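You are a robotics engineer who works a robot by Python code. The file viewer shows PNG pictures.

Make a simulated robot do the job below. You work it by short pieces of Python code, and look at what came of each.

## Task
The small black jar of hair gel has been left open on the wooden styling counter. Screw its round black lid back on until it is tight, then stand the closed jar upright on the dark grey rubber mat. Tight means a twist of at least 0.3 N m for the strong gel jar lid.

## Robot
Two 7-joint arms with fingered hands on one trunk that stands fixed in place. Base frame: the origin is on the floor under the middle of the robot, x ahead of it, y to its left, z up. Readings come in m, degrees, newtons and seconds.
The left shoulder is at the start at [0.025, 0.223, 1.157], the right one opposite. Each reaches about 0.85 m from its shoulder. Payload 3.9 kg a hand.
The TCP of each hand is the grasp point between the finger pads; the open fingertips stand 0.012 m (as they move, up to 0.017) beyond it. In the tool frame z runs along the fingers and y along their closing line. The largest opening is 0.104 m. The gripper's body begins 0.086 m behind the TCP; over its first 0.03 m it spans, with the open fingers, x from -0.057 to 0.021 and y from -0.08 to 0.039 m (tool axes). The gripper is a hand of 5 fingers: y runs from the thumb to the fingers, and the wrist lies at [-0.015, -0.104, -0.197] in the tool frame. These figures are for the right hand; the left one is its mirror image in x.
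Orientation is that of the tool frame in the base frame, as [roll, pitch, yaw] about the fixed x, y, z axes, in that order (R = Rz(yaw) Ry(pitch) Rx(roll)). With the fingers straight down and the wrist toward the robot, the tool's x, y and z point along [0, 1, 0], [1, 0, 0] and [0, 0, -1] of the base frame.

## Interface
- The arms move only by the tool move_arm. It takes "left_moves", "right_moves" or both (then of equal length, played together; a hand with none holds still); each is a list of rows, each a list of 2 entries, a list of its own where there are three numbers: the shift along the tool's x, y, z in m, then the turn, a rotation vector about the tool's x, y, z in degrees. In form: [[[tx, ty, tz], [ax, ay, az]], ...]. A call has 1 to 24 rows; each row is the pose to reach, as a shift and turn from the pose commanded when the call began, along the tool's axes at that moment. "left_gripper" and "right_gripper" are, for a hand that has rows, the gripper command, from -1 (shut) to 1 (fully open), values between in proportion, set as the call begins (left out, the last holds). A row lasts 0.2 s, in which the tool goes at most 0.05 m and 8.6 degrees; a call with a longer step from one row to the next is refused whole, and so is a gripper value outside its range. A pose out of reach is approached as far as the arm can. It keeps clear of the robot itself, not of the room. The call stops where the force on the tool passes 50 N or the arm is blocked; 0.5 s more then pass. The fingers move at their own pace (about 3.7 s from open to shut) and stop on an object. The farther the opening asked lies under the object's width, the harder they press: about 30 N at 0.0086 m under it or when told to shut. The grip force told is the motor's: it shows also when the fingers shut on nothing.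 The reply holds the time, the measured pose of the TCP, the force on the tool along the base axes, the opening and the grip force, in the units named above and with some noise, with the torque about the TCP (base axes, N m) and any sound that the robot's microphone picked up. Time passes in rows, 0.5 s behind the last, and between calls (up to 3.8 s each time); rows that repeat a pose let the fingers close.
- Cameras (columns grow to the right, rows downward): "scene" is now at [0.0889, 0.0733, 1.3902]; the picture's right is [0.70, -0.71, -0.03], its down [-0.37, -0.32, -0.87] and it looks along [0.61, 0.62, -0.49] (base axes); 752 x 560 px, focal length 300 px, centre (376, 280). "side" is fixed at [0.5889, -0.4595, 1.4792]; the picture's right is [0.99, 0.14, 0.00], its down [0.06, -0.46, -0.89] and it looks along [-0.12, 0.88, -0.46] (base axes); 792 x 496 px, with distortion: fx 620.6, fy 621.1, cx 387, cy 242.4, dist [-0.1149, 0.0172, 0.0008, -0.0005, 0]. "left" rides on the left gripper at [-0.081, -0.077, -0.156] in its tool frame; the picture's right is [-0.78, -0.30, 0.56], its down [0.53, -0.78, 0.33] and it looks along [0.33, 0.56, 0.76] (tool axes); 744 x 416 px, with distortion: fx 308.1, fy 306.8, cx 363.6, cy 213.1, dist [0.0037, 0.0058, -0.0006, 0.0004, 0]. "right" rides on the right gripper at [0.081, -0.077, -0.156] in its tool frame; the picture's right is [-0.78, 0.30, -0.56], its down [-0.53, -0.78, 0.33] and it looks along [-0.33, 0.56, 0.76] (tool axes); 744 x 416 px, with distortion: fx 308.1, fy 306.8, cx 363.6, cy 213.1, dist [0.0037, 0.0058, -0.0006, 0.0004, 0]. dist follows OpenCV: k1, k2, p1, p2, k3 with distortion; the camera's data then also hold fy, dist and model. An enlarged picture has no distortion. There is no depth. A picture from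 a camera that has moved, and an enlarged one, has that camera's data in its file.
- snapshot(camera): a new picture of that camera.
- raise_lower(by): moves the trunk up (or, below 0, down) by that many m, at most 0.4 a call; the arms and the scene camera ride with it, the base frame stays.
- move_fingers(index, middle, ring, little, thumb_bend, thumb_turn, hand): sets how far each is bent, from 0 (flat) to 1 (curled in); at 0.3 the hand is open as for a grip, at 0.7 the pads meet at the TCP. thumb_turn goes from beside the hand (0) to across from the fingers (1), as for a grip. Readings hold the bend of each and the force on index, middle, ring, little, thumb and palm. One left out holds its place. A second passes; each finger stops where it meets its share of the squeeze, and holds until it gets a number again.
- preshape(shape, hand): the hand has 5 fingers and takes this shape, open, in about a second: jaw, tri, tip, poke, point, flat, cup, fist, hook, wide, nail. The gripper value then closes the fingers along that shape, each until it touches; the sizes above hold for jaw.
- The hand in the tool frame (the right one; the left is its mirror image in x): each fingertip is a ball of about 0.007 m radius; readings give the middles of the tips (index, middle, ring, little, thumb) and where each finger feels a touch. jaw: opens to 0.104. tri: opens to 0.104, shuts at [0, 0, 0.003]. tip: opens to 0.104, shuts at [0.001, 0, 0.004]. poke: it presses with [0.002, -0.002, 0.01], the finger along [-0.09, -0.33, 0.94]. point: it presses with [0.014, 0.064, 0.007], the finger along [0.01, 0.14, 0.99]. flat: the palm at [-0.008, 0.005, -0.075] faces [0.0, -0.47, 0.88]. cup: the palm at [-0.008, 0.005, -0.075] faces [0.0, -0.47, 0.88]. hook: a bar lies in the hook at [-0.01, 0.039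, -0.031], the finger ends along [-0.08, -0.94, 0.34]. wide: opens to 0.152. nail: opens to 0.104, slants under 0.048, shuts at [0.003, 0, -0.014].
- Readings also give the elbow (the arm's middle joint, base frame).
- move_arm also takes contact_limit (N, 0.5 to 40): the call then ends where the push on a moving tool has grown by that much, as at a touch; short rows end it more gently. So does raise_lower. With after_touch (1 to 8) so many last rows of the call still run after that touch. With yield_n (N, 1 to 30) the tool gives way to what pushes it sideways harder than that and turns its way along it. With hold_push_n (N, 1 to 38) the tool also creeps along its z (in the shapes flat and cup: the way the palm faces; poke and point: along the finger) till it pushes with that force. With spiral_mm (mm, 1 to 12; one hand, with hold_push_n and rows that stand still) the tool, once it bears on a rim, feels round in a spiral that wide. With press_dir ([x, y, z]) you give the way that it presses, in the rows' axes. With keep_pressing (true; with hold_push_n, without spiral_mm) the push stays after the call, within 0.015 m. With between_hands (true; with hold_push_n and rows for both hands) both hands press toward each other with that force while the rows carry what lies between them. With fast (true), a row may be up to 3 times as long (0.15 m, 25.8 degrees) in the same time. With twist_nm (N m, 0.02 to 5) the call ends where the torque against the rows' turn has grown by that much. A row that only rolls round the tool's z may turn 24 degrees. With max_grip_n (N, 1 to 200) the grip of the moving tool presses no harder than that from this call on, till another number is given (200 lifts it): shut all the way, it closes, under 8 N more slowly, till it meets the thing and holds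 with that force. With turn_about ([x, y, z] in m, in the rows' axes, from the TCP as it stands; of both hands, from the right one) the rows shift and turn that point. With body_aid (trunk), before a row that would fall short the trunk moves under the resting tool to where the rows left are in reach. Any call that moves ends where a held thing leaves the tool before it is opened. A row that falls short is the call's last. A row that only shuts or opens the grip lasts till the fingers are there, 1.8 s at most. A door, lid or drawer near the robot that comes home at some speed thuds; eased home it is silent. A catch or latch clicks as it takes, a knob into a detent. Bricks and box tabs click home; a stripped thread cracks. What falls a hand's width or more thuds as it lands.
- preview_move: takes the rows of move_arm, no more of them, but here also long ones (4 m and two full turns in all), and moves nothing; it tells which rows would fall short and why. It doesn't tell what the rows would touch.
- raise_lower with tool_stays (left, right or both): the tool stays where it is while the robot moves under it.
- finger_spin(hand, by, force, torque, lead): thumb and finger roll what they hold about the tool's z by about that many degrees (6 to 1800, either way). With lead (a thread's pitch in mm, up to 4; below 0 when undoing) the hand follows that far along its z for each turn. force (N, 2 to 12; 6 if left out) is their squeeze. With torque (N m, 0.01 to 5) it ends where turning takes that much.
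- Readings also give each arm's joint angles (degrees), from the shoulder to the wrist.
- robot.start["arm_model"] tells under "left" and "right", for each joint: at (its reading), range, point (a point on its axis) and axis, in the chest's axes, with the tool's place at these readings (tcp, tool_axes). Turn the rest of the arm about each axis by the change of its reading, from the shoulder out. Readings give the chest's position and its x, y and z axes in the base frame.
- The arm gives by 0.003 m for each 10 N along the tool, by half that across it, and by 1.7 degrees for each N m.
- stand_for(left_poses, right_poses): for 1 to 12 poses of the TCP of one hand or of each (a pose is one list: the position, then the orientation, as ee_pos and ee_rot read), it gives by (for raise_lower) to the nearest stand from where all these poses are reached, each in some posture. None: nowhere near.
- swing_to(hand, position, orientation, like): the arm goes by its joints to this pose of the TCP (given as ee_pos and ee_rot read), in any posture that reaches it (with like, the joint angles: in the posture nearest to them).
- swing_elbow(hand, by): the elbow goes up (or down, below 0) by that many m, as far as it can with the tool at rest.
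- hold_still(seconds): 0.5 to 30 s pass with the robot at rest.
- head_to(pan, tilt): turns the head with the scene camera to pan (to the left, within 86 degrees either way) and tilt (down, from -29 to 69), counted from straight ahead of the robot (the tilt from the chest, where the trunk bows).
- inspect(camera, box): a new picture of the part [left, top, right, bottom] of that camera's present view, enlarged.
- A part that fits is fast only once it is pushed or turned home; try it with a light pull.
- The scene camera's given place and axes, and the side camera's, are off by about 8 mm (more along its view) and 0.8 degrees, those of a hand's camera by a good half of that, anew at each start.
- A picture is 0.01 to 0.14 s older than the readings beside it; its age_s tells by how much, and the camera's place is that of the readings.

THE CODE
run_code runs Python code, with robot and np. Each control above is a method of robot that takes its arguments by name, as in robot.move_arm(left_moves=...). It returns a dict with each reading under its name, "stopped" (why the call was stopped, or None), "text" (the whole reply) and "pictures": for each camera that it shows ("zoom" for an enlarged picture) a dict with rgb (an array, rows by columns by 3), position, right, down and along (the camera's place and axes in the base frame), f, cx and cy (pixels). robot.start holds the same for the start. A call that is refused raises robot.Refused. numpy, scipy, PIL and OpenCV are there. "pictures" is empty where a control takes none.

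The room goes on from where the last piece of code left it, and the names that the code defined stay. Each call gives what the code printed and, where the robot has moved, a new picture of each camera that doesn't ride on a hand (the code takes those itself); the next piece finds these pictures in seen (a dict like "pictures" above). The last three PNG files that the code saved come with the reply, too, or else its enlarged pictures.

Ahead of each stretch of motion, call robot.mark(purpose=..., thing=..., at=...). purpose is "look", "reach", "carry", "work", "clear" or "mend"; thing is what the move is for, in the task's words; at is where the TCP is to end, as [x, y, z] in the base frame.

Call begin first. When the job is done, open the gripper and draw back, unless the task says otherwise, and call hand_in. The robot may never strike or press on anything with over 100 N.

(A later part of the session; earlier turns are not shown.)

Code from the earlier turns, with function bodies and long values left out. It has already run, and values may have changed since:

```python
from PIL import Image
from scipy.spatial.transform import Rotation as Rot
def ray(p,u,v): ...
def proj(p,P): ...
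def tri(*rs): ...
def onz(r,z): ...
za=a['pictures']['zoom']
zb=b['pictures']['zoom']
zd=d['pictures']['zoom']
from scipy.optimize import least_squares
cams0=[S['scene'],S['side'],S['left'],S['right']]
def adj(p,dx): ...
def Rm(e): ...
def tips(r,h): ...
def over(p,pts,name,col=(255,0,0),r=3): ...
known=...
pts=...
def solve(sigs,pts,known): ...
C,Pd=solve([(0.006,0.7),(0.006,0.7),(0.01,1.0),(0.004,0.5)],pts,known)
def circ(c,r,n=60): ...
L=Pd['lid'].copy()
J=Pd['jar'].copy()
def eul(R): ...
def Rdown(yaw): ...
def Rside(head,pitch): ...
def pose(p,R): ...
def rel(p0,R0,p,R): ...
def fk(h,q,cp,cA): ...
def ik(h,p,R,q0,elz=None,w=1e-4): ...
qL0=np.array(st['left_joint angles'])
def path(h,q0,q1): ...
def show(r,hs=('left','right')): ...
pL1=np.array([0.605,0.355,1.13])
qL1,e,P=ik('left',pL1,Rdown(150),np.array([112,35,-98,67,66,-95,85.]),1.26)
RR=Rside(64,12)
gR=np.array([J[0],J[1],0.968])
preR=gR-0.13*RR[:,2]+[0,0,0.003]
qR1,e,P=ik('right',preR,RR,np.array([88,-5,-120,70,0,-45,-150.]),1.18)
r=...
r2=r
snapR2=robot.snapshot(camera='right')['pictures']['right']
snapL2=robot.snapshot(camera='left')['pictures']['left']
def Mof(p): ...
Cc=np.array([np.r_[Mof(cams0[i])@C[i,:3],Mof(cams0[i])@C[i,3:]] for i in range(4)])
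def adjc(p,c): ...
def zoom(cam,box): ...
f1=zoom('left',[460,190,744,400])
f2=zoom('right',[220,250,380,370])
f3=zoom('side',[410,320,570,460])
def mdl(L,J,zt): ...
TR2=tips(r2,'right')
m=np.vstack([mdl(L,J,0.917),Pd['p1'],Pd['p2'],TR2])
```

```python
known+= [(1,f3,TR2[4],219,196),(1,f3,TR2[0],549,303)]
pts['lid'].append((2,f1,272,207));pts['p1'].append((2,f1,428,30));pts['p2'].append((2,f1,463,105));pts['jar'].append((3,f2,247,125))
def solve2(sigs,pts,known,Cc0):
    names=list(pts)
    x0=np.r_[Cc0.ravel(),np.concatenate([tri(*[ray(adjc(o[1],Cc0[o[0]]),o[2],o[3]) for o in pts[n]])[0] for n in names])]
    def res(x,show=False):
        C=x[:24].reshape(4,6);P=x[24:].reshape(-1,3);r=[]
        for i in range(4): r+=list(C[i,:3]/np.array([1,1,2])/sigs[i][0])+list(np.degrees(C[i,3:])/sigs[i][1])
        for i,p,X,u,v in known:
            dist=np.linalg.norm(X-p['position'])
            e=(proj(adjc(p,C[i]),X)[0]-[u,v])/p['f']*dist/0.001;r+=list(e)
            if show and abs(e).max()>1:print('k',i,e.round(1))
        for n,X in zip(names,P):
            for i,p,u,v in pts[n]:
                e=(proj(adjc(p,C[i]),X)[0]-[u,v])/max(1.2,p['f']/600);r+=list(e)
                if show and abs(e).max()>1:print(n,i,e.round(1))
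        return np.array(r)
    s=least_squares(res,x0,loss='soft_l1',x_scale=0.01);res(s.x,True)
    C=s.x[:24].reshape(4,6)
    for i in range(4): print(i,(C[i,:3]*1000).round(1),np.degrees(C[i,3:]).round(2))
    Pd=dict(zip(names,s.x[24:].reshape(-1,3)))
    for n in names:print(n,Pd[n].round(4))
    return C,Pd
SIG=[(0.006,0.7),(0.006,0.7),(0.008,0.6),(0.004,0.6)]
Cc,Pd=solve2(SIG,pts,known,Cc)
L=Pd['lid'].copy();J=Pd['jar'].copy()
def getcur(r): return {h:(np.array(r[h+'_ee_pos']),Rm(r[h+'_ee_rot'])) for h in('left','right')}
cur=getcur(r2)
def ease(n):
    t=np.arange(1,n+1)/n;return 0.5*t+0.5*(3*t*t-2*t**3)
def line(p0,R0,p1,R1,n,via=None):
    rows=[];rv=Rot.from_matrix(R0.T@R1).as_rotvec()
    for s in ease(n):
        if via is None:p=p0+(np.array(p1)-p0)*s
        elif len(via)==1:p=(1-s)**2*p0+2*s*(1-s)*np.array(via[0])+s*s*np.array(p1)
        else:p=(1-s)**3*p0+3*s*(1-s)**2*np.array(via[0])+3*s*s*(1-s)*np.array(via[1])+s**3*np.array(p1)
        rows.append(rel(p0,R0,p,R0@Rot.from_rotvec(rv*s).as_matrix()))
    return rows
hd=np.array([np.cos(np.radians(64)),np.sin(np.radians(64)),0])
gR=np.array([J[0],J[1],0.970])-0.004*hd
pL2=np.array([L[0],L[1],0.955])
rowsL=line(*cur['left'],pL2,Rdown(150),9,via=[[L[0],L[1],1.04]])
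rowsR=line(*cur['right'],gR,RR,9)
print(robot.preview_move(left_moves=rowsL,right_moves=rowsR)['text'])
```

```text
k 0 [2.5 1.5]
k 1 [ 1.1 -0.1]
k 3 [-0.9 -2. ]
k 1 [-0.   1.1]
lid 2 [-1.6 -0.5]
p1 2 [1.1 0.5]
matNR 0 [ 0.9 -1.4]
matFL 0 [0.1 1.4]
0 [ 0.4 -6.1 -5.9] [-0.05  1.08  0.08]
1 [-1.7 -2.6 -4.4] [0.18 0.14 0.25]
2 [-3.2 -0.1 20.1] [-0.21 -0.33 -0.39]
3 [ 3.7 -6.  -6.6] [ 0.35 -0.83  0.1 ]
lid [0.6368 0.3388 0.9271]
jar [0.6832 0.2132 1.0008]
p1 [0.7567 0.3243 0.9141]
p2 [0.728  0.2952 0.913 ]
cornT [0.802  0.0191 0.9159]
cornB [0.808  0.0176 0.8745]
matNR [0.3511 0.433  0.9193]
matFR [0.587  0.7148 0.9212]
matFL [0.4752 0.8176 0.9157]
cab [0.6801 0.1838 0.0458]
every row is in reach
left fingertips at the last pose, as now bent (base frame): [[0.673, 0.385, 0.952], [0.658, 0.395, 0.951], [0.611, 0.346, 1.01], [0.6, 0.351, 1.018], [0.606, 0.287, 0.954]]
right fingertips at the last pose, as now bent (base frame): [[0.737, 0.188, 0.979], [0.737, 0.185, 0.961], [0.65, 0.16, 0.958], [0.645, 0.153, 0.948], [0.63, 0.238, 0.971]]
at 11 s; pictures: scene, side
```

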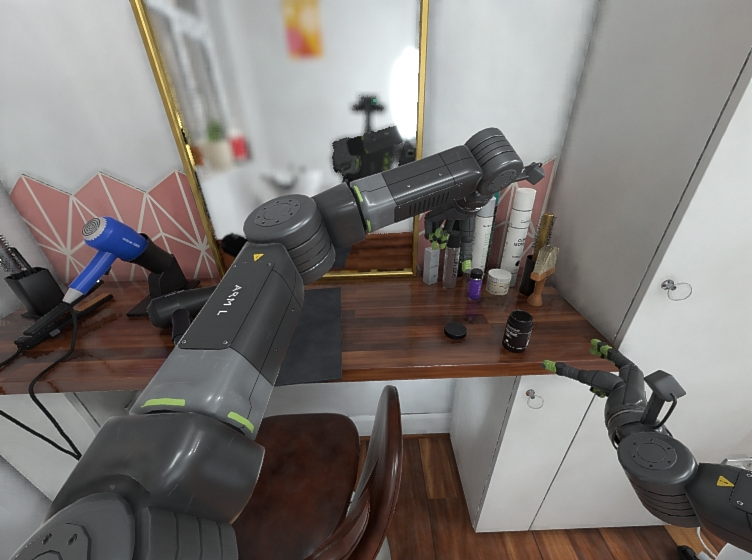

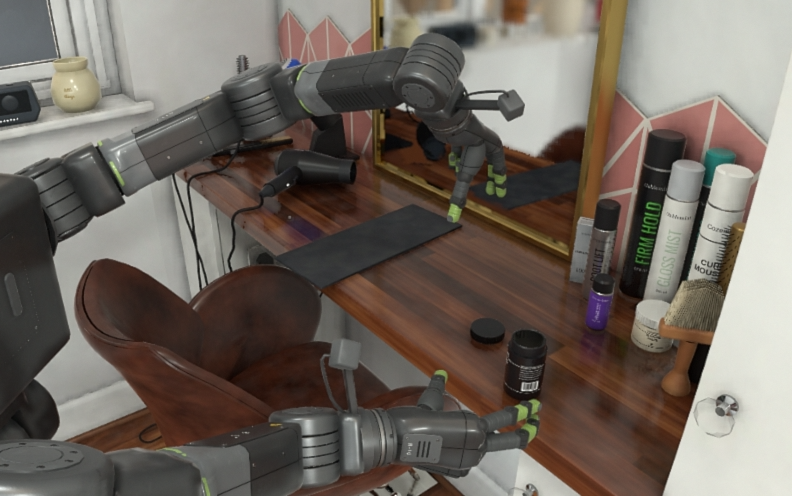

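```python
gR=np.array([J[0],J[1],0.967])-0.004*hd
pL2=np.array([L[0],L[1],0.945])
rowsL=line(*cur['left'],pL2,Rdown(150),10,via=[[L[0],L[1],1.02]])
rowsR=line(*cur['right'],gR,RR,10)
robot.mark(purpose='reach',thing='small black jar of hair gel and its round black lid',at=gR.tolist())
r=robot.move_arm(left_moves=rowsL,right_moves=rowsR,left_gripper=0.27,right_gripper=0.5);show(r);r3=r
print(r['left_fingertips'],r['right_fingertips'])
g1=zoom('left',[280,180,520,416]);g2=zoom('right',[220,160,480,416]);g3=zoom('side',[420,270,610,420])
TL3=tips(r,'left');TR3=tips(r,'right')
m=np.vstack([mdl(L,J,0.914),TL3[[0,1,4]],TR3[[0,1,4]]])
for p,i,n in ((g1,2,'e1.png'),(g2,3,'e2.png'),(g3,1,'e3.png')): over(adjc(p,Cc[i]),m,n,r=1)
```

```text
t 14.1 stopped None chest [-0.0126, 0.0015, 1.16]
left ee_pos=[0.6367, 0.3372, 0.9451] ee_rot=[-179.9, -0.1, 149.9] contact_force=[0.0, 0.0, -0.4] moment=[-0.03, 0.01, -0.02] finger_gap=0.0648 grip_force=0.0 finger forces=[0.1, 0.0, 0.0, 0.0, 0.1, 0.1] bend=[0.45, 0.45, 0.95, 0.96, 0.45, 0.99] joint angles=[96.1, 35.6, -98.4, 68.2, 57.9, -87.2, 94.7]
right ee_pos=[0.6827, 0.2089, 0.9682] ee_rot=[179.9, -77.9, 64.3] contact_force=[1.5, -0.1, 0.1] moment=[0.01, -0.03, 0.0] finger_gap=0.0795 grip_force=0.2 finger forces=[0.0, 0.0, 0.0, 0.1, 0.0, 0.1] bend=[0.4, 0.4, 0.95, 0.96, 0.39, 0.99] joint angles=[84.2, -7.9, -111.0, 51.6, -8.8, -34.3, -164.0]
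[[-0.0093, 0.0392, 0.0035], [0.0094, 0.0401, 0.0043], [0.0253, -0.0071, -0.0548], [0.0363, -0.0086, -0.0619], [0.0006, -0.0412, 0.0034]] [[0.0088, 0.0456, 0.0042], [-0.0087, 0.0468, 0.0046], [-0.0253, -0.0071, -0.0548], [-0.0356, -0.0078, -0.0613], [-0.0003, -0.0474, 0.0026]]
at 14 s; pictures: scene, side, e1.png, e2.png, e3.png
```

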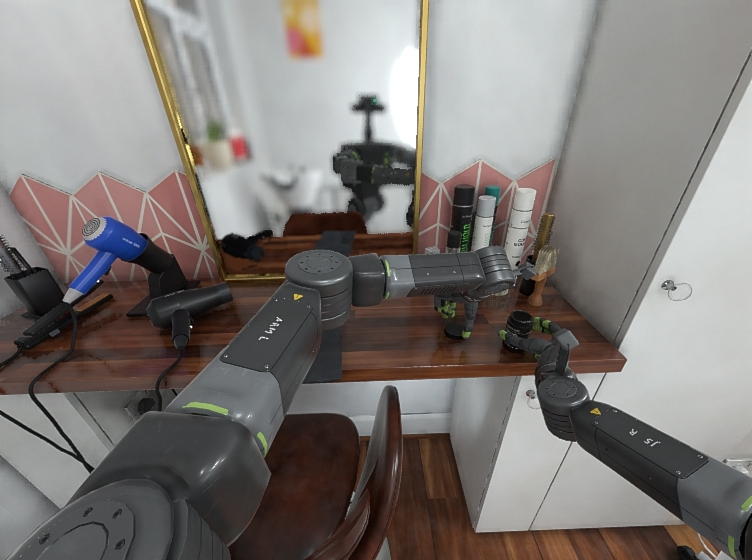

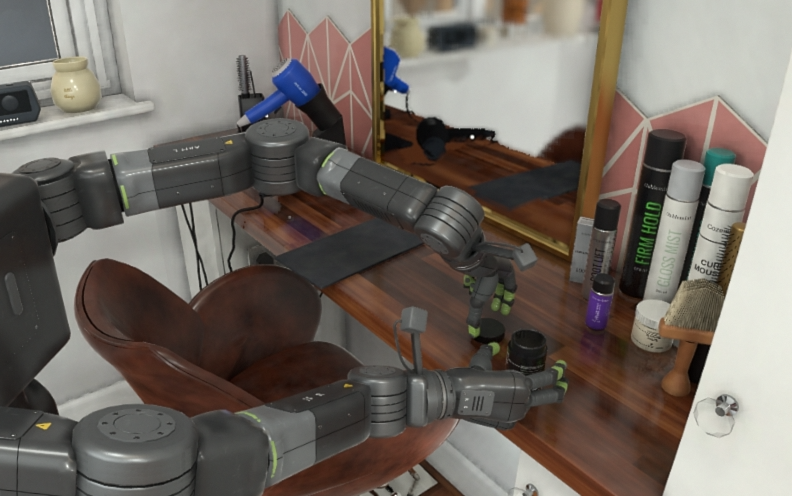

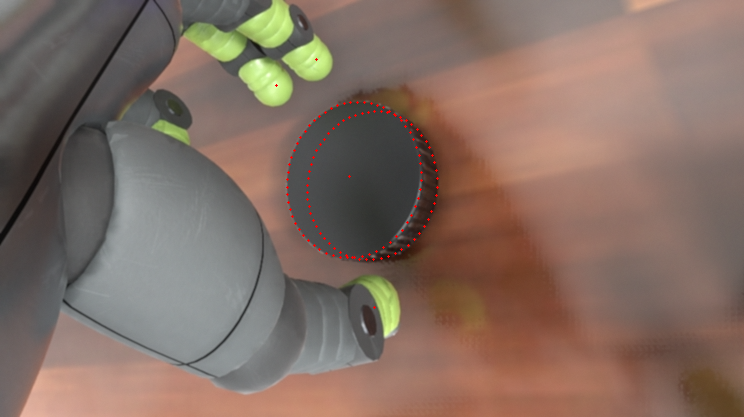

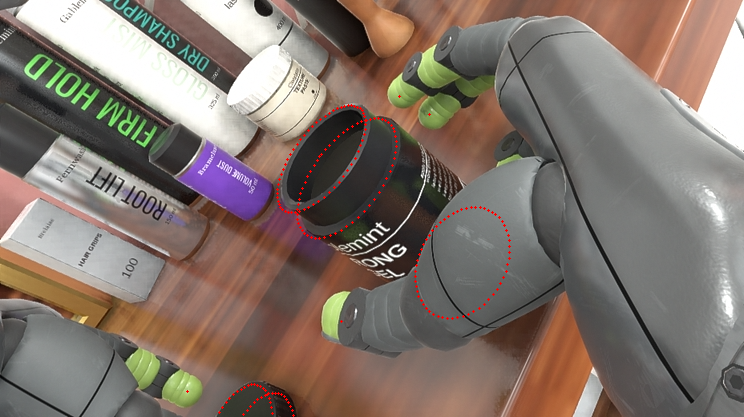

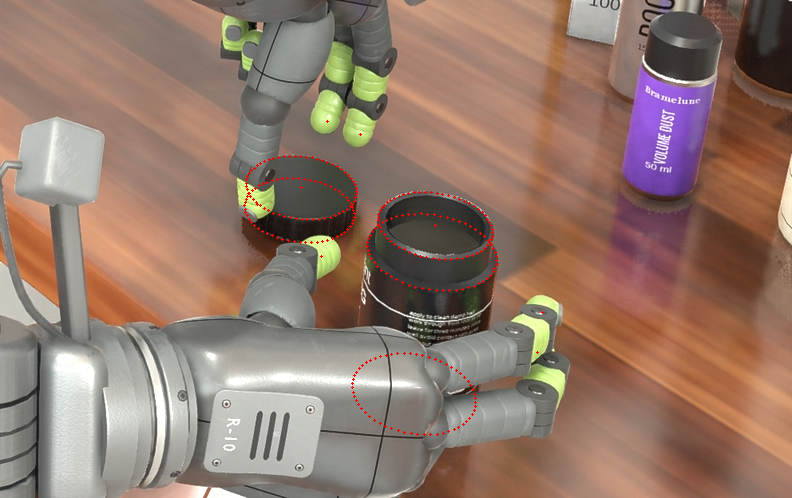

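```python
cur=getcur(r3)
gL=np.array([L[0],L[1],0.9272])
rowsL=line(*cur['left'],gL,Rdown(150),7)
gR2=np.array([J[0],J[1],0.967])-0.002*hd
rowsR=[rel(*cur['right'],gR2,cur['right'][1])]*7
robot.mark(purpose='reach',thing='round black lid',at=gL.tolist())
r=robot.move_arm(left_moves=rowsL,right_moves=rowsR,right_gripper=-1,contact_limit=5);show(r);r4=r
print(r['left_fingertips'],r['right_fingertips'])
g1=zoom('left',[280,180,520,416]);g2=zoom('right',[220,160,480,416]);g3=zoom('side',[440,290,590,400])
TL3=tips(r,'left');TR3=tips(r,'right')
m=np.vstack([mdl(L,J,0.914),TL3[[0,1,4]],TR3[[0,1,4]]])
for p,i,n in ((g1,2,'e1.png'),(g2,3,'e2.png'),(g3,1,'e3.png')): over(adjc(p,Cc[i]),m,n,r=1)
```

```text
t 16.0 stopped None chest [-0.0124, 0.0016, 1.1584]
left ee_pos=[0.635, 0.341, 0.9267] ee_rot=[-179.8, -0.1, 149.9] contact_force=[0.8, 0.1, -0.3] moment=[0.0, -0.01, -0.01] finger_gap=0.0648 grip_force=0.0 finger forces=[0.0, 0.0, 0.0, 0.0, 0.0, 0.0] bend=[0.45, 0.45, 0.95, 0.96, 0.45, 0.99] joint angles=[94.3, 35.6, -98.5, 67.7, 56.9, -85.7, 95.4]
right ee_pos=[0.6819, 0.2119, 0.9662] ee_rot=[179.9, -77.9, 64.3] contact_force=[-0.5, 0.0, -0.7] moment=[-0.04, 0.06, 0.02] finger_gap=0.0419 grip_force=30.3 finger forces=[13.9, 14.7, 0.1, 0.0, 26.7, 0.0] bend=[0.54, 0.54, 0.97, 0.98, 0.55, 1.0] joint angles=[83.1, -8.1, -108.8, 51.0, -9.3, -34.0, -166.3]
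[[-0.0093, 0.0392, 0.0035], [0.0094, 0.0401, 0.0043], [0.0253, -0.0071, -0.0548], [0.0363, -0.0086, -0.0619], [0.0006, -0.0412, 0.0034]] [[0.0088, 0.0284, 0.0042], [-0.0092, 0.028, 0.0039], [-0.025, -0.0071, -0.059], [-0.0363, -0.0078, -0.065], [0.0007, -0.0301, 0.0034]]
at 16 s; pictures: scene, side, e1.png, e2.png, e3.png
```

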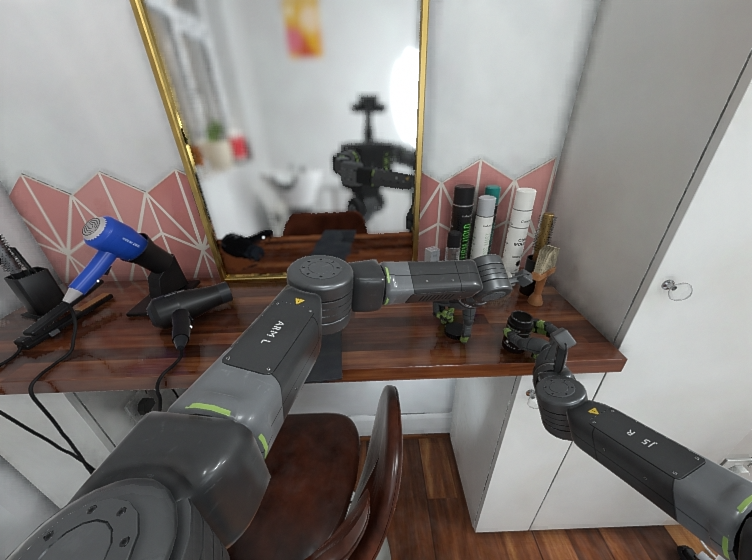

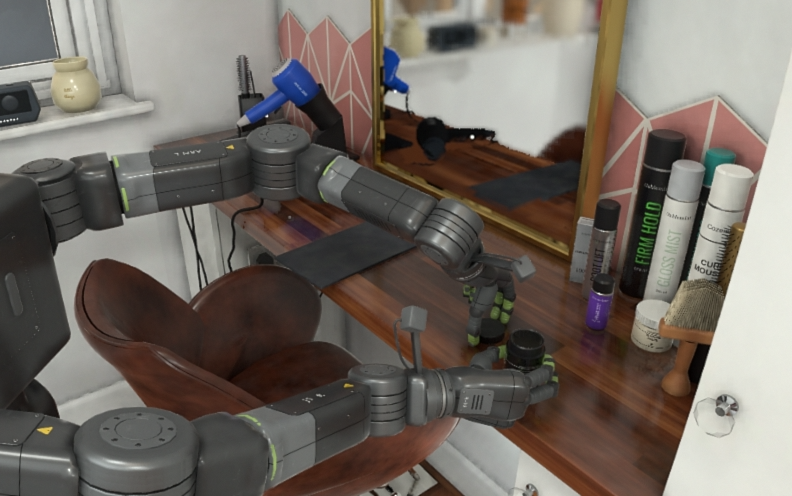

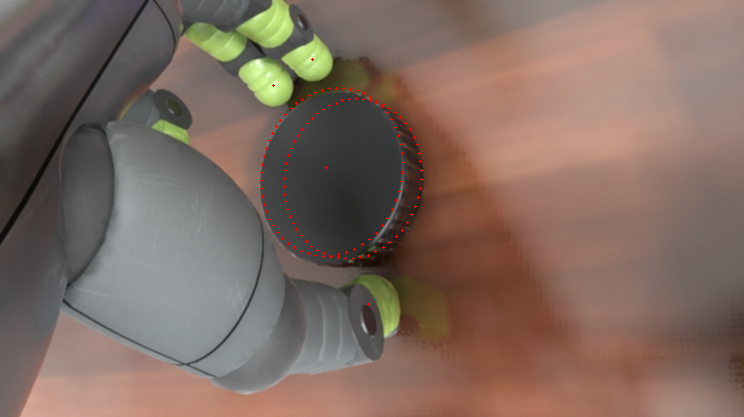

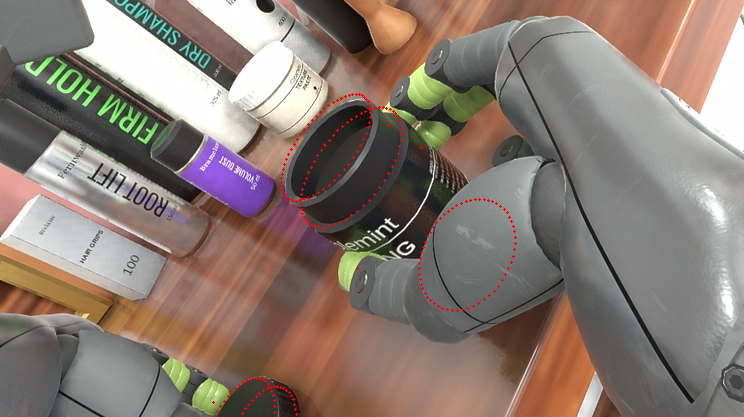

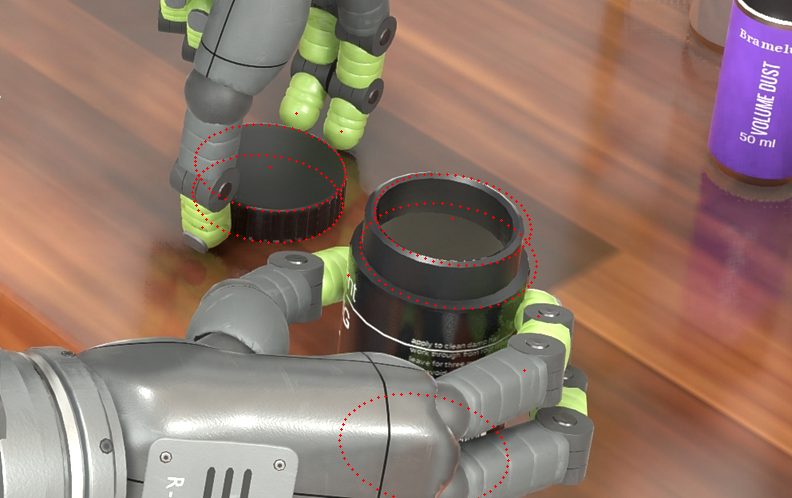

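```python
mir=TL3[[0,1,4]].copy();mir[:,2]=2*0.914-mir[:,2]
h1=zoom('left',[320,210,460,400]);h2=zoom('scene',[430,305,490,350]);h3=zoom('right',[215,360,340,416])
m=np.vstack([circ(L,0.026,24),circ([L[0],L[1],0.914],0.026,24),L,TL3[[0,1,4]],mir])
for p,i,n in ((h1,2,'e1.png'),(h2,0,'e2.png'),(h3,3,'e3.png')): over(adjc(p,Cc[i]),m,n,r=1)
P,e=tri(ray(adjc(g1,Cc[2]),327,172),ray(adjc(zb,Cc[1]),269,122),ray(adjc(za,Cc[0]),164,273));print(P,e)
cur=getcur(r4)
print(cur['left'][1].T@(P-cur['left'][0]),cur['left'][1].T@(onz(ray(adjc(g1,Cc[2]),327,172),0.9271)-cur['left'][0]))
```

```text
[0.63612225 0.33819053 0.92761541] [0.0007769738118150465, 0.0002521226743646289, 0.0007728494396921273]
[-0.00237829 -0.00187099 -0.00091304] [-0.00241112 -0.00247988 -0.00039555]
at 16 s; pictures: e1.png, e2.png, e3.png
```

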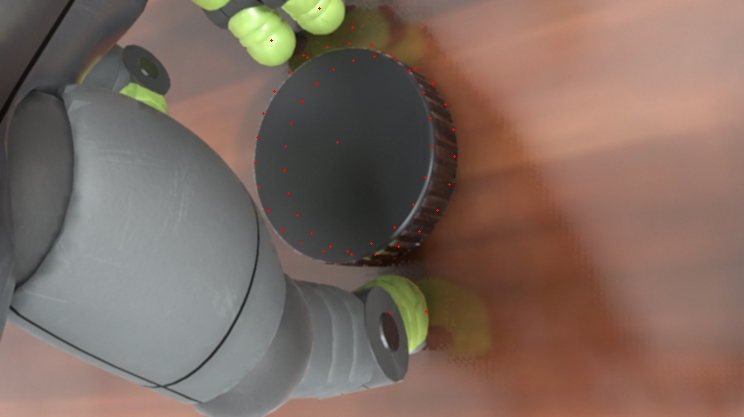

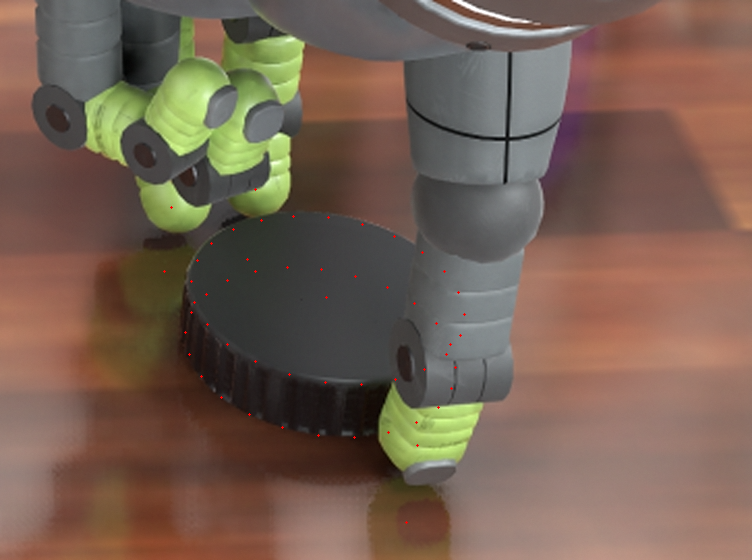

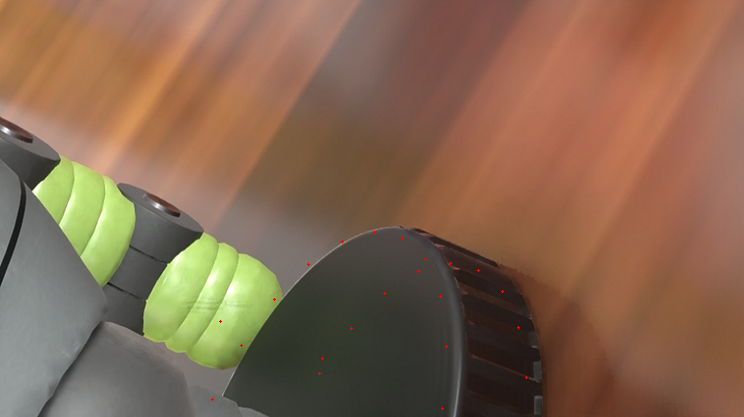

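```python
robot.mark(purpose='reach',thing='round black lid',at=[0.636,0.338,0.926])
r=robot.move_arm(left_moves=[[[-0.0022,-0.0015,0.0007],[0,0,0]]]*3,left_gripper=-1,max_grip_n=15);show(r);r5=r
print(r['left_fingertips']);print([l for l in r['text'].split('\n') if 'touch' in l or 'sound' in l])
h1=zoom('left',[320,210,460,400]);h2=zoom('scene',[430,305,490,350]);h3=zoom('side',[455,300,555,375])
for p,n in ((h1,'e1.png'),(h2,'e2.png'),(h3,'e3.png')): Image.fromarray(p['rgb']).save(n)
```

```text
t 17.2 stopped None chest [-0.0123, 0.0015, 1.1584]
left ee_pos=[0.637, 0.3372, 0.9266] ee_rot=[-179.8, -0.1, 149.9] contact_force=[0.5, -0.2, -0.5] moment=[-0.01, 0.03, -0.01] finger_gap=0.0484 grip_force=10.7 finger forces=[1.2, 0.0, 0.0, 0.0, 1.2, 0.2] bend=[0.54, 0.51, 0.95, 0.96, 0.49, 1.0] joint angles=[94.2, 35.1, -98.5, 67.4, 56.9, -85.8, 95.5]
right ee_pos=[0.6824, 0.2115, 0.9663] ee_rot=[178.8, -77.8, 65.3] contact_force=[0.0, -0.4, 0.7] moment=[-0.02, 0.06, 0.01] finger_gap=0.0388 grip_force=29.5 finger forces=[15.5, 15.4, 0.1, 0.0, 28.3, 0.0] bend=[0.54, 0.54, 1.0, 1.0, 0.55, 1.0] joint angles=[83.1, -8.1, -108.8, 50.9, -9.2, -34.0, -166.3]
[[-0.0093, 0.0284, 0.0041], [0.0092, 0.0303, 0.0046], [0.0253, -0.0071, -0.0548], [0.0363, -0.0086, -0.0619], [-0.0001, -0.0354, 0.0034]]
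['left_touch: [[-0.0064, 0.0221, 0.0042], -, -, -, [0.0009, -0.0286, 0.0015]]', 'right_touch: [[0.0086, 0.0241, 0.0008], [-0.0081, 0.0241, 0.0046], -, -, [-0.0003, -0.0272, -0.0005]]']
at 17 s; pictures: scene, side, e1.png, e2.png, e3.png
```

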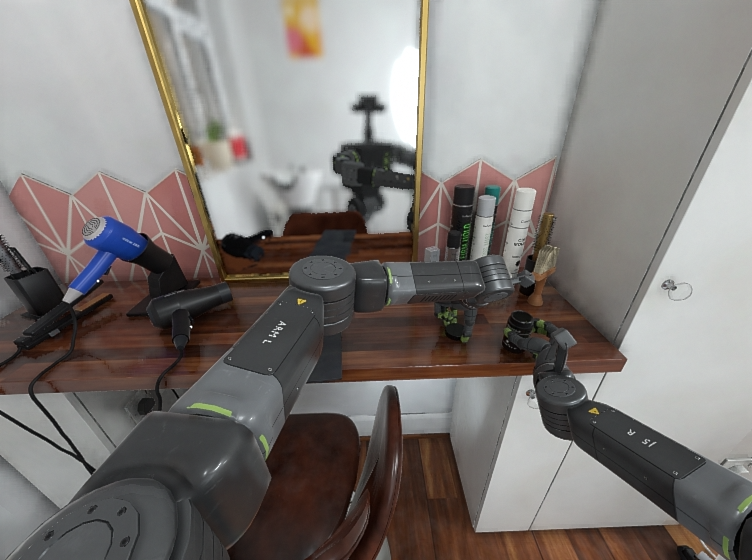

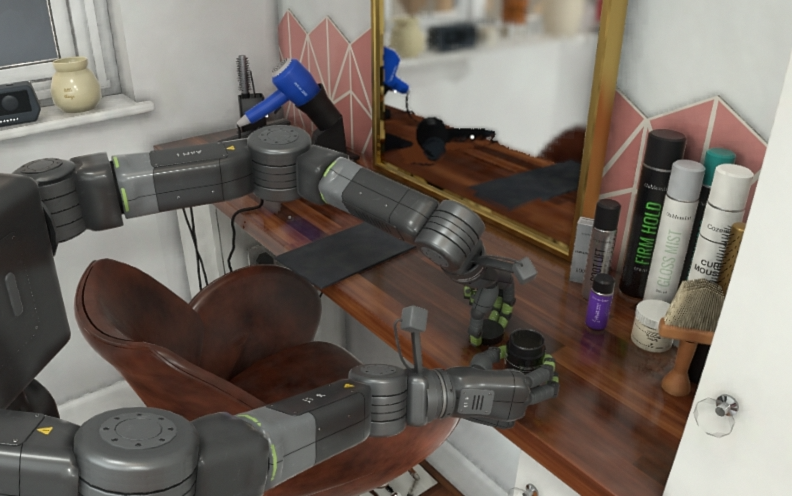

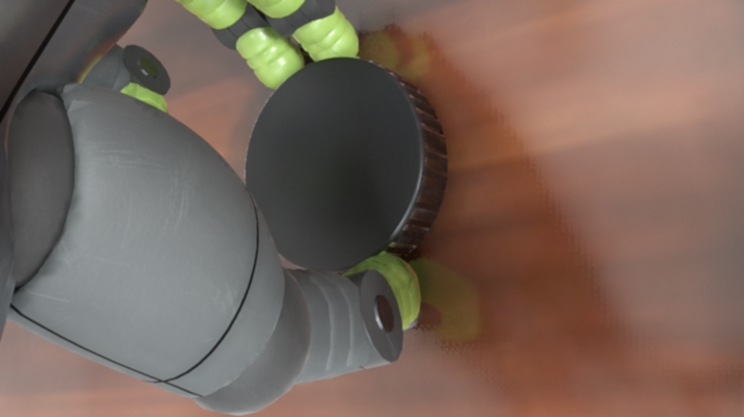

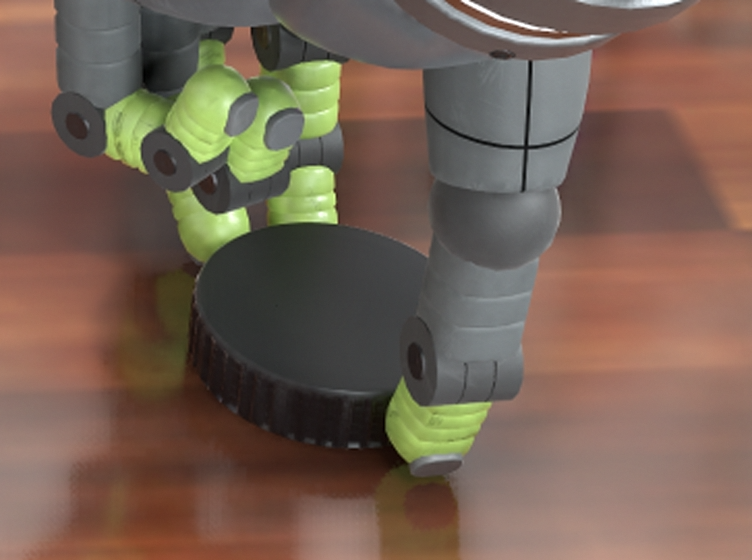

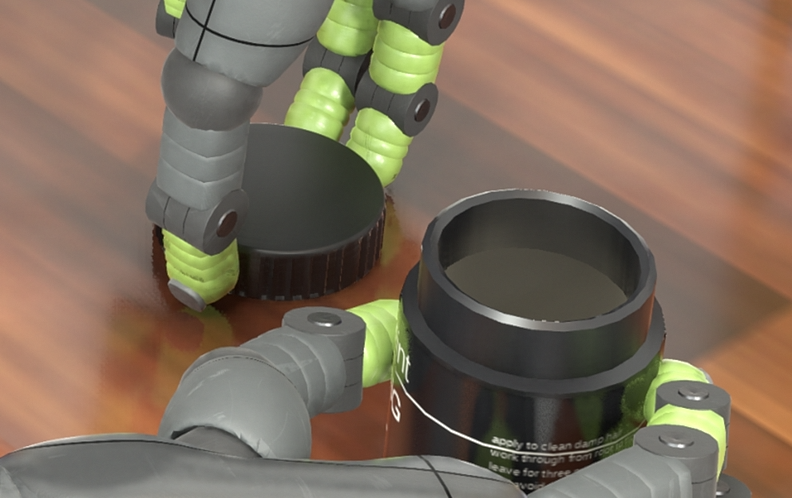

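```python
r=robot.snapshot(camera='left');print(r['text'])
k1=zoom('right',[300,205,400,310]);k2=zoom('scene',[495,300,555,345]);k3=zoom('side',[490,320,570,380])
for p,n in ((k1,'e1.png'),(k2,'e2.png'),(k3,'e3.png')): Image.fromarray(p['rgb']).save(n)
```

```text
taken
at 17 s; pictures: e1.png, e2.png, e3.png
```

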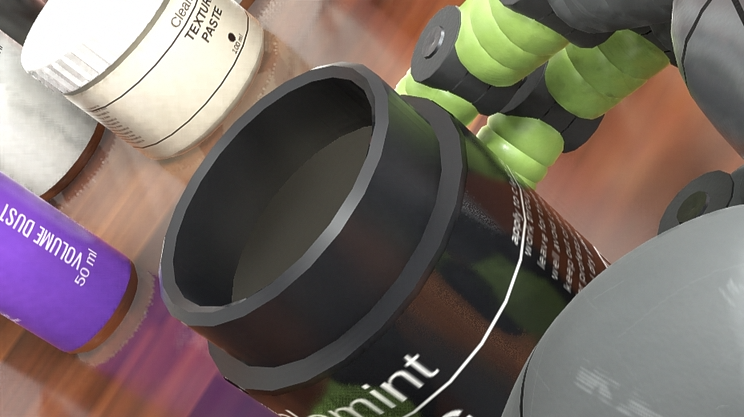

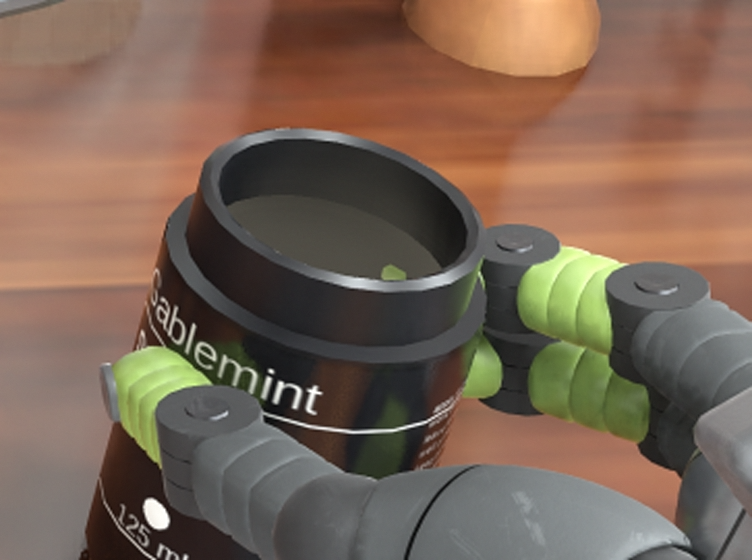

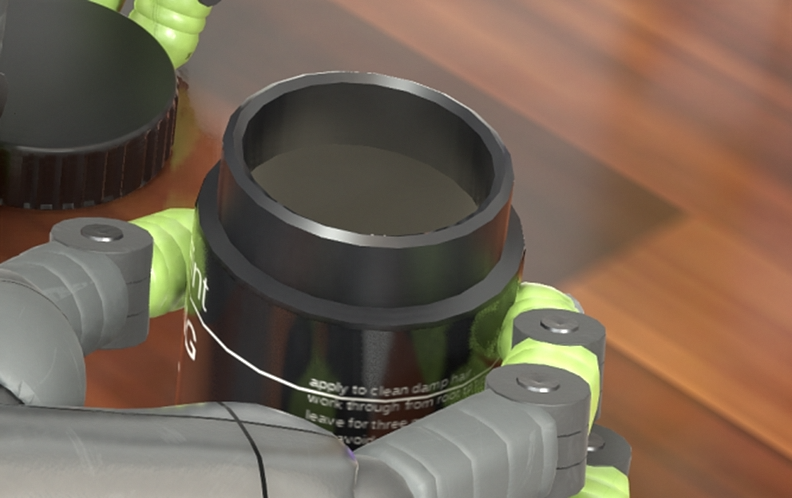

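```python
def fitcirc(views,c0,r0,fixr=False,fixn=False):
    rays=[(ray(adjc(p,Cc[i]),u,v)) for p,i,ps in views for u,v in ps]
    def f(x):
        c=x[:3];n=np.array([x[3],x[4],1.]);n/=np.linalg.norm(n);out=[]
        for o,d in rays:
            P=o+d*((c-o)@n)/(d@n);v=P-c;rad=v/np.linalg.norm(v);t=np.cross(n,rad)
            m=np.cross(t,d);m/=np.linalg.norm(m)
            out.append((np.linalg.norm(v)-x[5])*abs(m@rad)*1000)
        if fixr:out.append((x[5]-r0)*1e5)
        if fixn:out+=[x[3]*1e3,x[4]*1e3]
        return out
    s=least_squares(f,np.r_[c0,0,0,r0],x_scale=0.01)
    print('c',s.x[:3].round(4),'tilt',np.degrees(s.x[3:5]).round(1),'r',s.x[5].round(4),'rms',np.sqrt(np.mean(s.fun**2)).round(2))
    return s.x
vj=[(k1,3,[(345,63),(388,95),(387,140),(357,208),(290,280),(230,317),(190,324),(161,280),(176,210),(230,125),(290,77)]),
(k2,0,[(290,127),(225,145),(198,187),(240,243),(330,281),(410,292),(470,272),(485,235),(450,178),(370,138)]),
(k3,1,[(350,70),(270,86),(222,145),(260,208),(380,247),(470,228),(514,175),(490,122),(420,81)])]
xj=fitcirc(vj,J,0.0225)
for v in vj: fitcirc([v],J,xj[5],True)
J2=xj[:3]
cur=getcur(r5)
pH=np.array([J2[0],J2[1],1.024])-Rdown(150)@np.array([0,-0.003,0])
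rowsL=line(*cur['left'],pH,cur['left'][1],14,via=[[cur['left'][0][0],cur['left'][0][1],1.05],[pH[0],pH[1],1.075]])
print(robot.preview_move(left_moves=rowsL)['text'])
robot.mark(purpose='carry',thing='round black lid',at=pH.tolist())
r=robot.move_arm(left_moves=[[[0,0,0],[0,0,0]],[[0,0,-0.003],[0,0,0]]]+rowsL);show(r);r6=r
print(r['left_fingertips']);print([l for l in r['text'].split('\n') if 'touch' in l or 'sound' in l])
k1=zoom('right',[255,170,400,310]);k2=zoom('scene',[485,285,561,342]);k3=zoom('side',[480,295,580,375]);k4=zoom('left',[320,210,460,400])
for p,n in ((k1,'e1.png'),(k2,'e2.png'),(k3,'e3.png')): Image.fromarray(p['rgb']).save(n)
```

```text
c [0.6813 0.212  1.0003] tilt [-1.3 -1.9] r 0.0228 rms 0.87
c [0.6829 0.2122 0.9982] tilt [-0.8 -2.3] r 0.0228 rms 0.23
c [0.6788 0.2117 1.0029] tilt [-1.4 -0.8] r 0.0228 rms 0.23
c [0.6805 0.2093 1.0032] tilt [-2.3 -1.6] r 0.0228 rms 0.08
every row is in reach
left fingertips at the last pose, as now bent (base frame): [[0.705, 0.236, 1.02], [0.691, 0.247, 1.02], [0.658, 0.222, 1.079], [0.648, 0.227, 1.086], [0.665, 0.185, 1.021]]
t 20.8 stopped None chest [-0.0121, 0.001, 1.1581]
left ee_pos=[0.6833, 0.2159, 1.024] ee_rot=[-179.8, -0.2, 149.9] contact_force=[-0.4, 0.0, 0.2] moment=[-0.02, 0.03, 0.03] finger_gap=0.0445 grip_force=15.2 finger forces=[6.8, 7.4, 0.1, 0.0, 14.4, 0.0] bend=[0.54, 0.53, 1.0, 1.0, 0.53, 1.0] joint angles=[100.5, 11.6, -93.4, 42.5, 59.4, -93.9, 88.1]
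right ee_pos=[0.6823, 0.2117, 0.9663] ee_rot=[178.8, -77.8, 65.3] contact_force=[0.2, -0.6, 1.0] moment=[-0.09, -0.03, 0.0] finger_gap=0.0392 grip_force=30.1 finger forces=[15.7, 15.5, 0.0, 0.0, 28.4, 0.0] bend=[0.54, 0.54, 1.0, 1.0, 0.55, 1.0] joint angles=[83.0, -8.3, -108.8, 50.7, -9.3, -34.0, -166.3]
[[-0.0093, 0.0284, 0.0041], [0.0093, 0.0287, 0.0042], [0.025, -0.0051, -0.0649], [0.0374, -0.0058, -0.0691], [-0.0005, -0.0317, 0.0028]]
['left_touch: [[-0.0071, 0.0244, 0.0049], [0.0075, 0.0252, 0.0029], -, -, [0.0003, -0.0268, 0.0017]]', 'right_touch: [[0.0095, 0.0239, 0.0022], [-0.0085, 0.0236, 0.0053], -, -, [0.0001, -0.0263, -0.0001]]']
at 21 s; pictures: scene, side, e1.png, e2.png, e3.png
```

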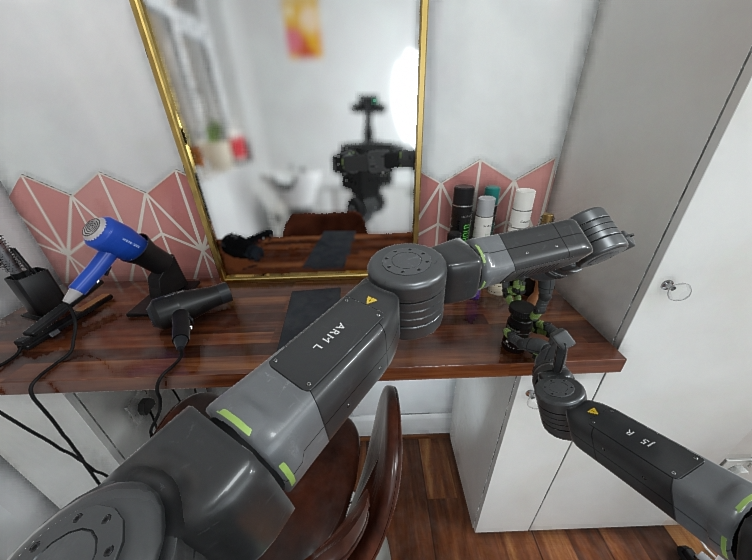

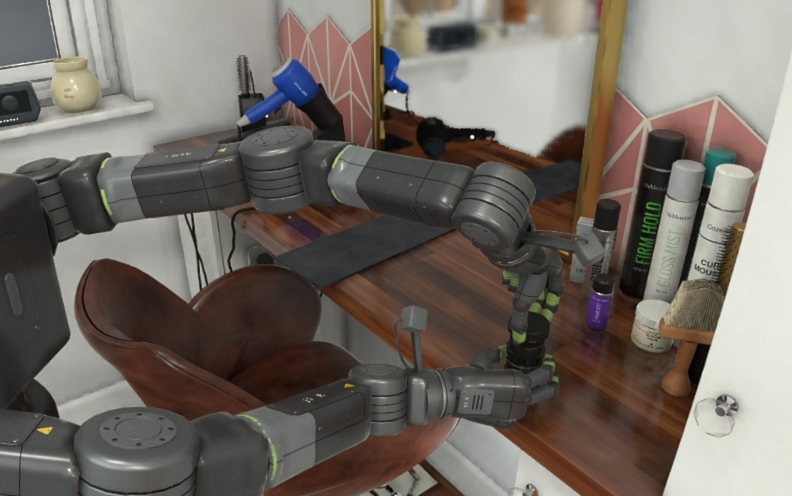

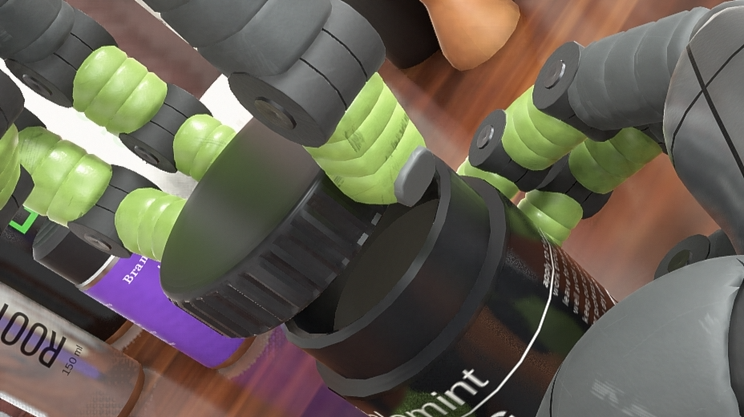

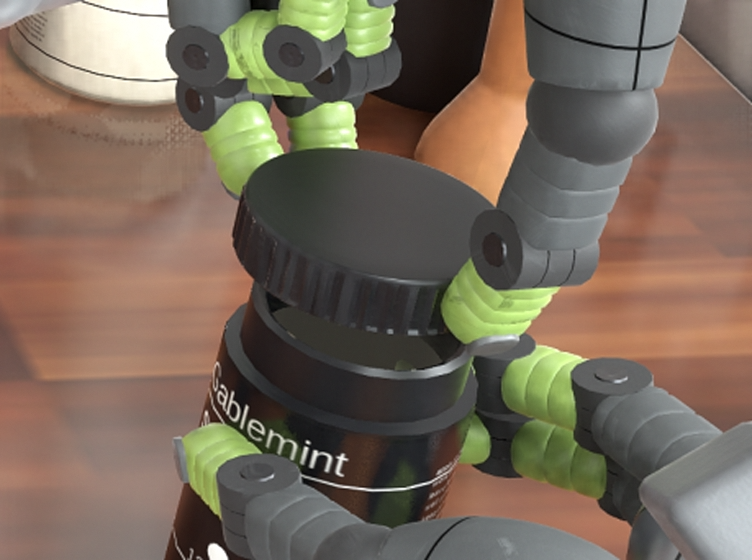

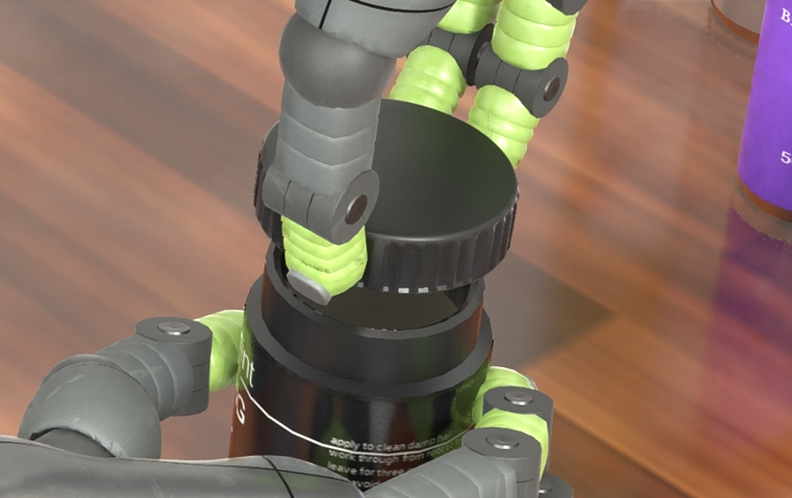

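```python
vl=[(k1,3,[(161,275),(170,232),(195,187),(235,135),(175,301),(220,280),(270,238),(305,195)]),
(k2,0,[(244,190),(262,164),(320,149),(400,158),(470,185),(497,208),(255,222),(300,256),(370,277),(440,280)]),
(k3,1,[(385,99),(440,110),(495,143),(518,185),(500,218),(450,236),(390,238),(260,155),(275,125)])]
xl=fitcirc(vl,pH,0.026)
for v in vl: fitcirc([v],pH,xl[5],True)
vj2=[(k1,3,[(287,326),(305,346),(345,341),(395,302),(435,248),(452,195),(448,170)]),
(k2,0,[(251,293),(270,327),(320,358),(380,378),(430,375),(465,358)]),
(k3,1,[(265,262),(280,297),(330,326),(390,337),(450,326),(484,287)])]
xj2=fitcirc(vj2,J2,0.0228,True)
def tcirc(x,r,dz=0,n=40):
    nn=np.array([x[3],x[4],1.]);nn/=np.linalg.norm(nn);a=np.cross(nn,[0,1,0]);a/=np.linalg.norm(a);b=np.cross(nn,a)
    t=np.linspace(0,2*np.pi,n,endpoint=False);return x[:3]+dz*nn+r*(np.outer(np.cos(t),a)+np.outer(np.sin(t),b))
m=np.vstack([tcirc(xl,xl[5]),tcirc(xl,xl[5],-0.013),tcirc(xj,xj[5]),tcirc(xj,0.0258,-0.013),tcirc(xj,0.0258,-0.085)])
k5=zoom('scene',[480,295,560,360])
for p,i,n in ((k1,3,'e1.png'),(k5,0,'e2.png'),(k4,2,'e3.png')): over(adjc(p,Cc[i]),m,n,r=1)
cur=getcur(r6);print('lid in tool',cur['left'][1].T@(xl[:3]-cur['left'][0]))
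```

```text
c [0.6823 0.2154 1.0252] tilt [-0.   2.3] r 0.0265 rms 0.73
c [0.6802 0.2122 1.0253] tilt [0.8 1.4] r 0.0265 rms 0.17
c [0.6893 0.2173 1.0215] tilt [0.1 2.2] r 0.0265 rms 0.12
c [0.6815 0.2132 1.0272] tilt [0.2 1. ] r 0.0265 rms 0.14
c [0.6815 0.2116 1.0006] tilt [-2.5  0.2] r 0.0228 rms 1.03
lid in tool [ 0.00063782 -0.00097235 -0.00116321]
at 21 s; pictures: e1.png, e2.png, e3.png
```

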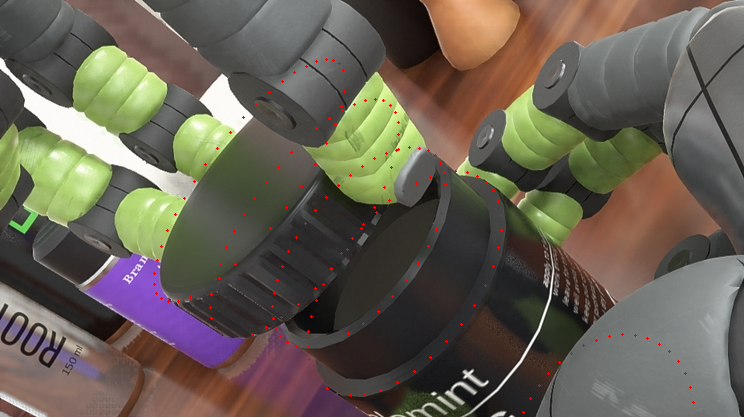

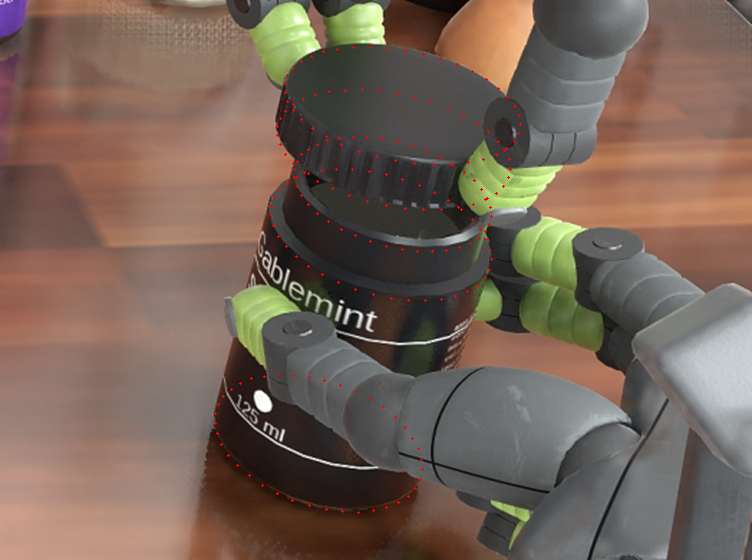

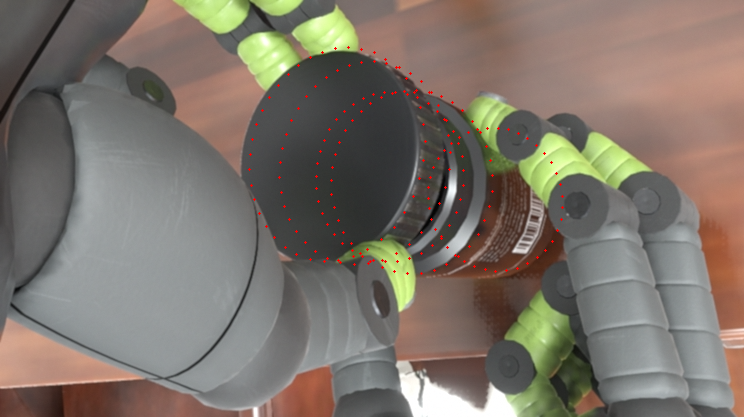

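```python
A0=adjc(za,Cc[0]);A1=adjc(k5,Cc[0]);A2=adjc(vj[1][0],Cc[0])
print('top',onz(ray(A0,577,195),1.0005),onz(ray(A2,341.5,210),1.0005))
fitcirc([(za,0,[(454,375),(470,398),(505,418),(550,427),(585,422),(604,407)])],[J[0],J[1],0.914],0.0255,True,True)
for A,ps in ((A0,[(454,375),(470,398),(505,418),(550,427),(585,422),(604,407)]),(A1,[(216,425),(240,467),(290,497),(345,507),(390,501),(415,485)])):
    Q=np.array([onz(ray(A,*q),0.9145) for q in ps])
    print('base',least_squares(lambda c:np.linalg.norm(Q[:,:2]-c,axis=1)-0.0255,J[:2]).x)
fitcirc([(zb,1,[(440,128),(395,138),(374,166),(395,200),(460,219),(510,210),(532,182),(518,152),(480,133)]),
(zd,3,[(556,108),(530,117),(522,140),(545,182),(590,208),(625,213),(650,190),(638,150),(595,117)]),
(za,0,[(552,155),(518,163),(505,183),(525,212),(570,231),(612,235),(642,224),(649,207),(630,180),(592,161)])],J,0.0228)
print(r6['text'])
```

```text
top [0.68343851 0.21370031 1.0005    ] [0.68145695 0.21220195 1.0005    ]
c [0.6598 0.2087 0.9365] tilt [-0.  0.] r 0.0255 rms 0.17
base [0.6854825  0.21471761]
base [0.68405486 0.21518972]
c [0.6833 0.2134 1.0011] tilt [-1.  -0.1] r 0.0226 rms 0.42
clock: 20.8
left_ee_pos: [0.6833, 0.2159, 1.024]
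left_ee_rot: [-179.8, -0.2, 149.9]
left_contact_force: [-0.4, 0.0, 0.2]
left_moment: [-0.02, 0.03, 0.03]
left_finger_gap: 0.0445
left_grip_force: 15.2
left_shape: tri
left_bend: [0.54, 0.53, 1.0, 1.0, 0.53, 1.0]
left_finger forces: [6.8, 7.4, 0.1, 0.0, 14.4, 0.0]
left_fingertips: [[-0.0093, 0.0284, 0.0041], [0.0093, 0.0287, 0.0042], [0.025, -0.0051, -0.0649], [0.0374, -0.0058, -0.0691], [-0.0005, -0.0317, 0.0028]]
left_touch: [[-0.0071, 0.0244, 0.0049], [0.0075, 0.0252, 0.0029], -, -, [0.0003, -0.0268, 0.0017]]
left_joint angles: [100.5, 11.6, -93.4, 42.5, 59.4, -93.9, 88.1]
left_elbow: [0.3487, 0.2688, 1.2017]
right_ee_pos: [0.6823, 0.2117, 0.9663]
right_ee_rot: [178.8, -77.8, 65.3]
right_contact_force: [0.2, -0.6, 1.0]
right_moment: [-0.09, -0.03, 0.0]
right_finger_gap: 0.0392
right_grip_force: 30.1
right_shape: tri
right_bend: [0.54, 0.54, 1.0, 1.0, 0.55, 1.0]
right_finger forces: [15.7, 15.5, 0.0, 0.0, 28.4, 0.0]
right_fingertips: [[0.0087, 0.0267, 0.0039], [-0.0092, 0.028, 0.0039], [-0.0249, -0.0053, -0.0665], [-0.0367, -0.005, -0.0719], [0.0007, -0.0301, 0.0034]]
right_touch: [[0.0095, 0.0239, 0.0022], [-0.0085, 0.0236, 0.0053], -, -, [0.0001, -0.0263, -0.0001]]
right_joint angles: [83.0, -8.3, -108.8, 50.7, -9.3, -34.0, -166.3]
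right_elbow: [0.3407, -0.1558, 1.0932]
left joints allow a turn about the tool's z of: [120.0, -10.0]
trunk travel left (down, up): [-0.274, 0.118]
chest position: [-0.0121, 0.001, 1.1581]
chest axes: [[0.9986, -0.0001, -0.0537], [0.0, 1.0, -0.0011], [0.0537, 0.0011, 0.9986]]
head pan, tilt: [44.6, 27.2]
at 21 s; pictures: none, as the robot has not moved
```

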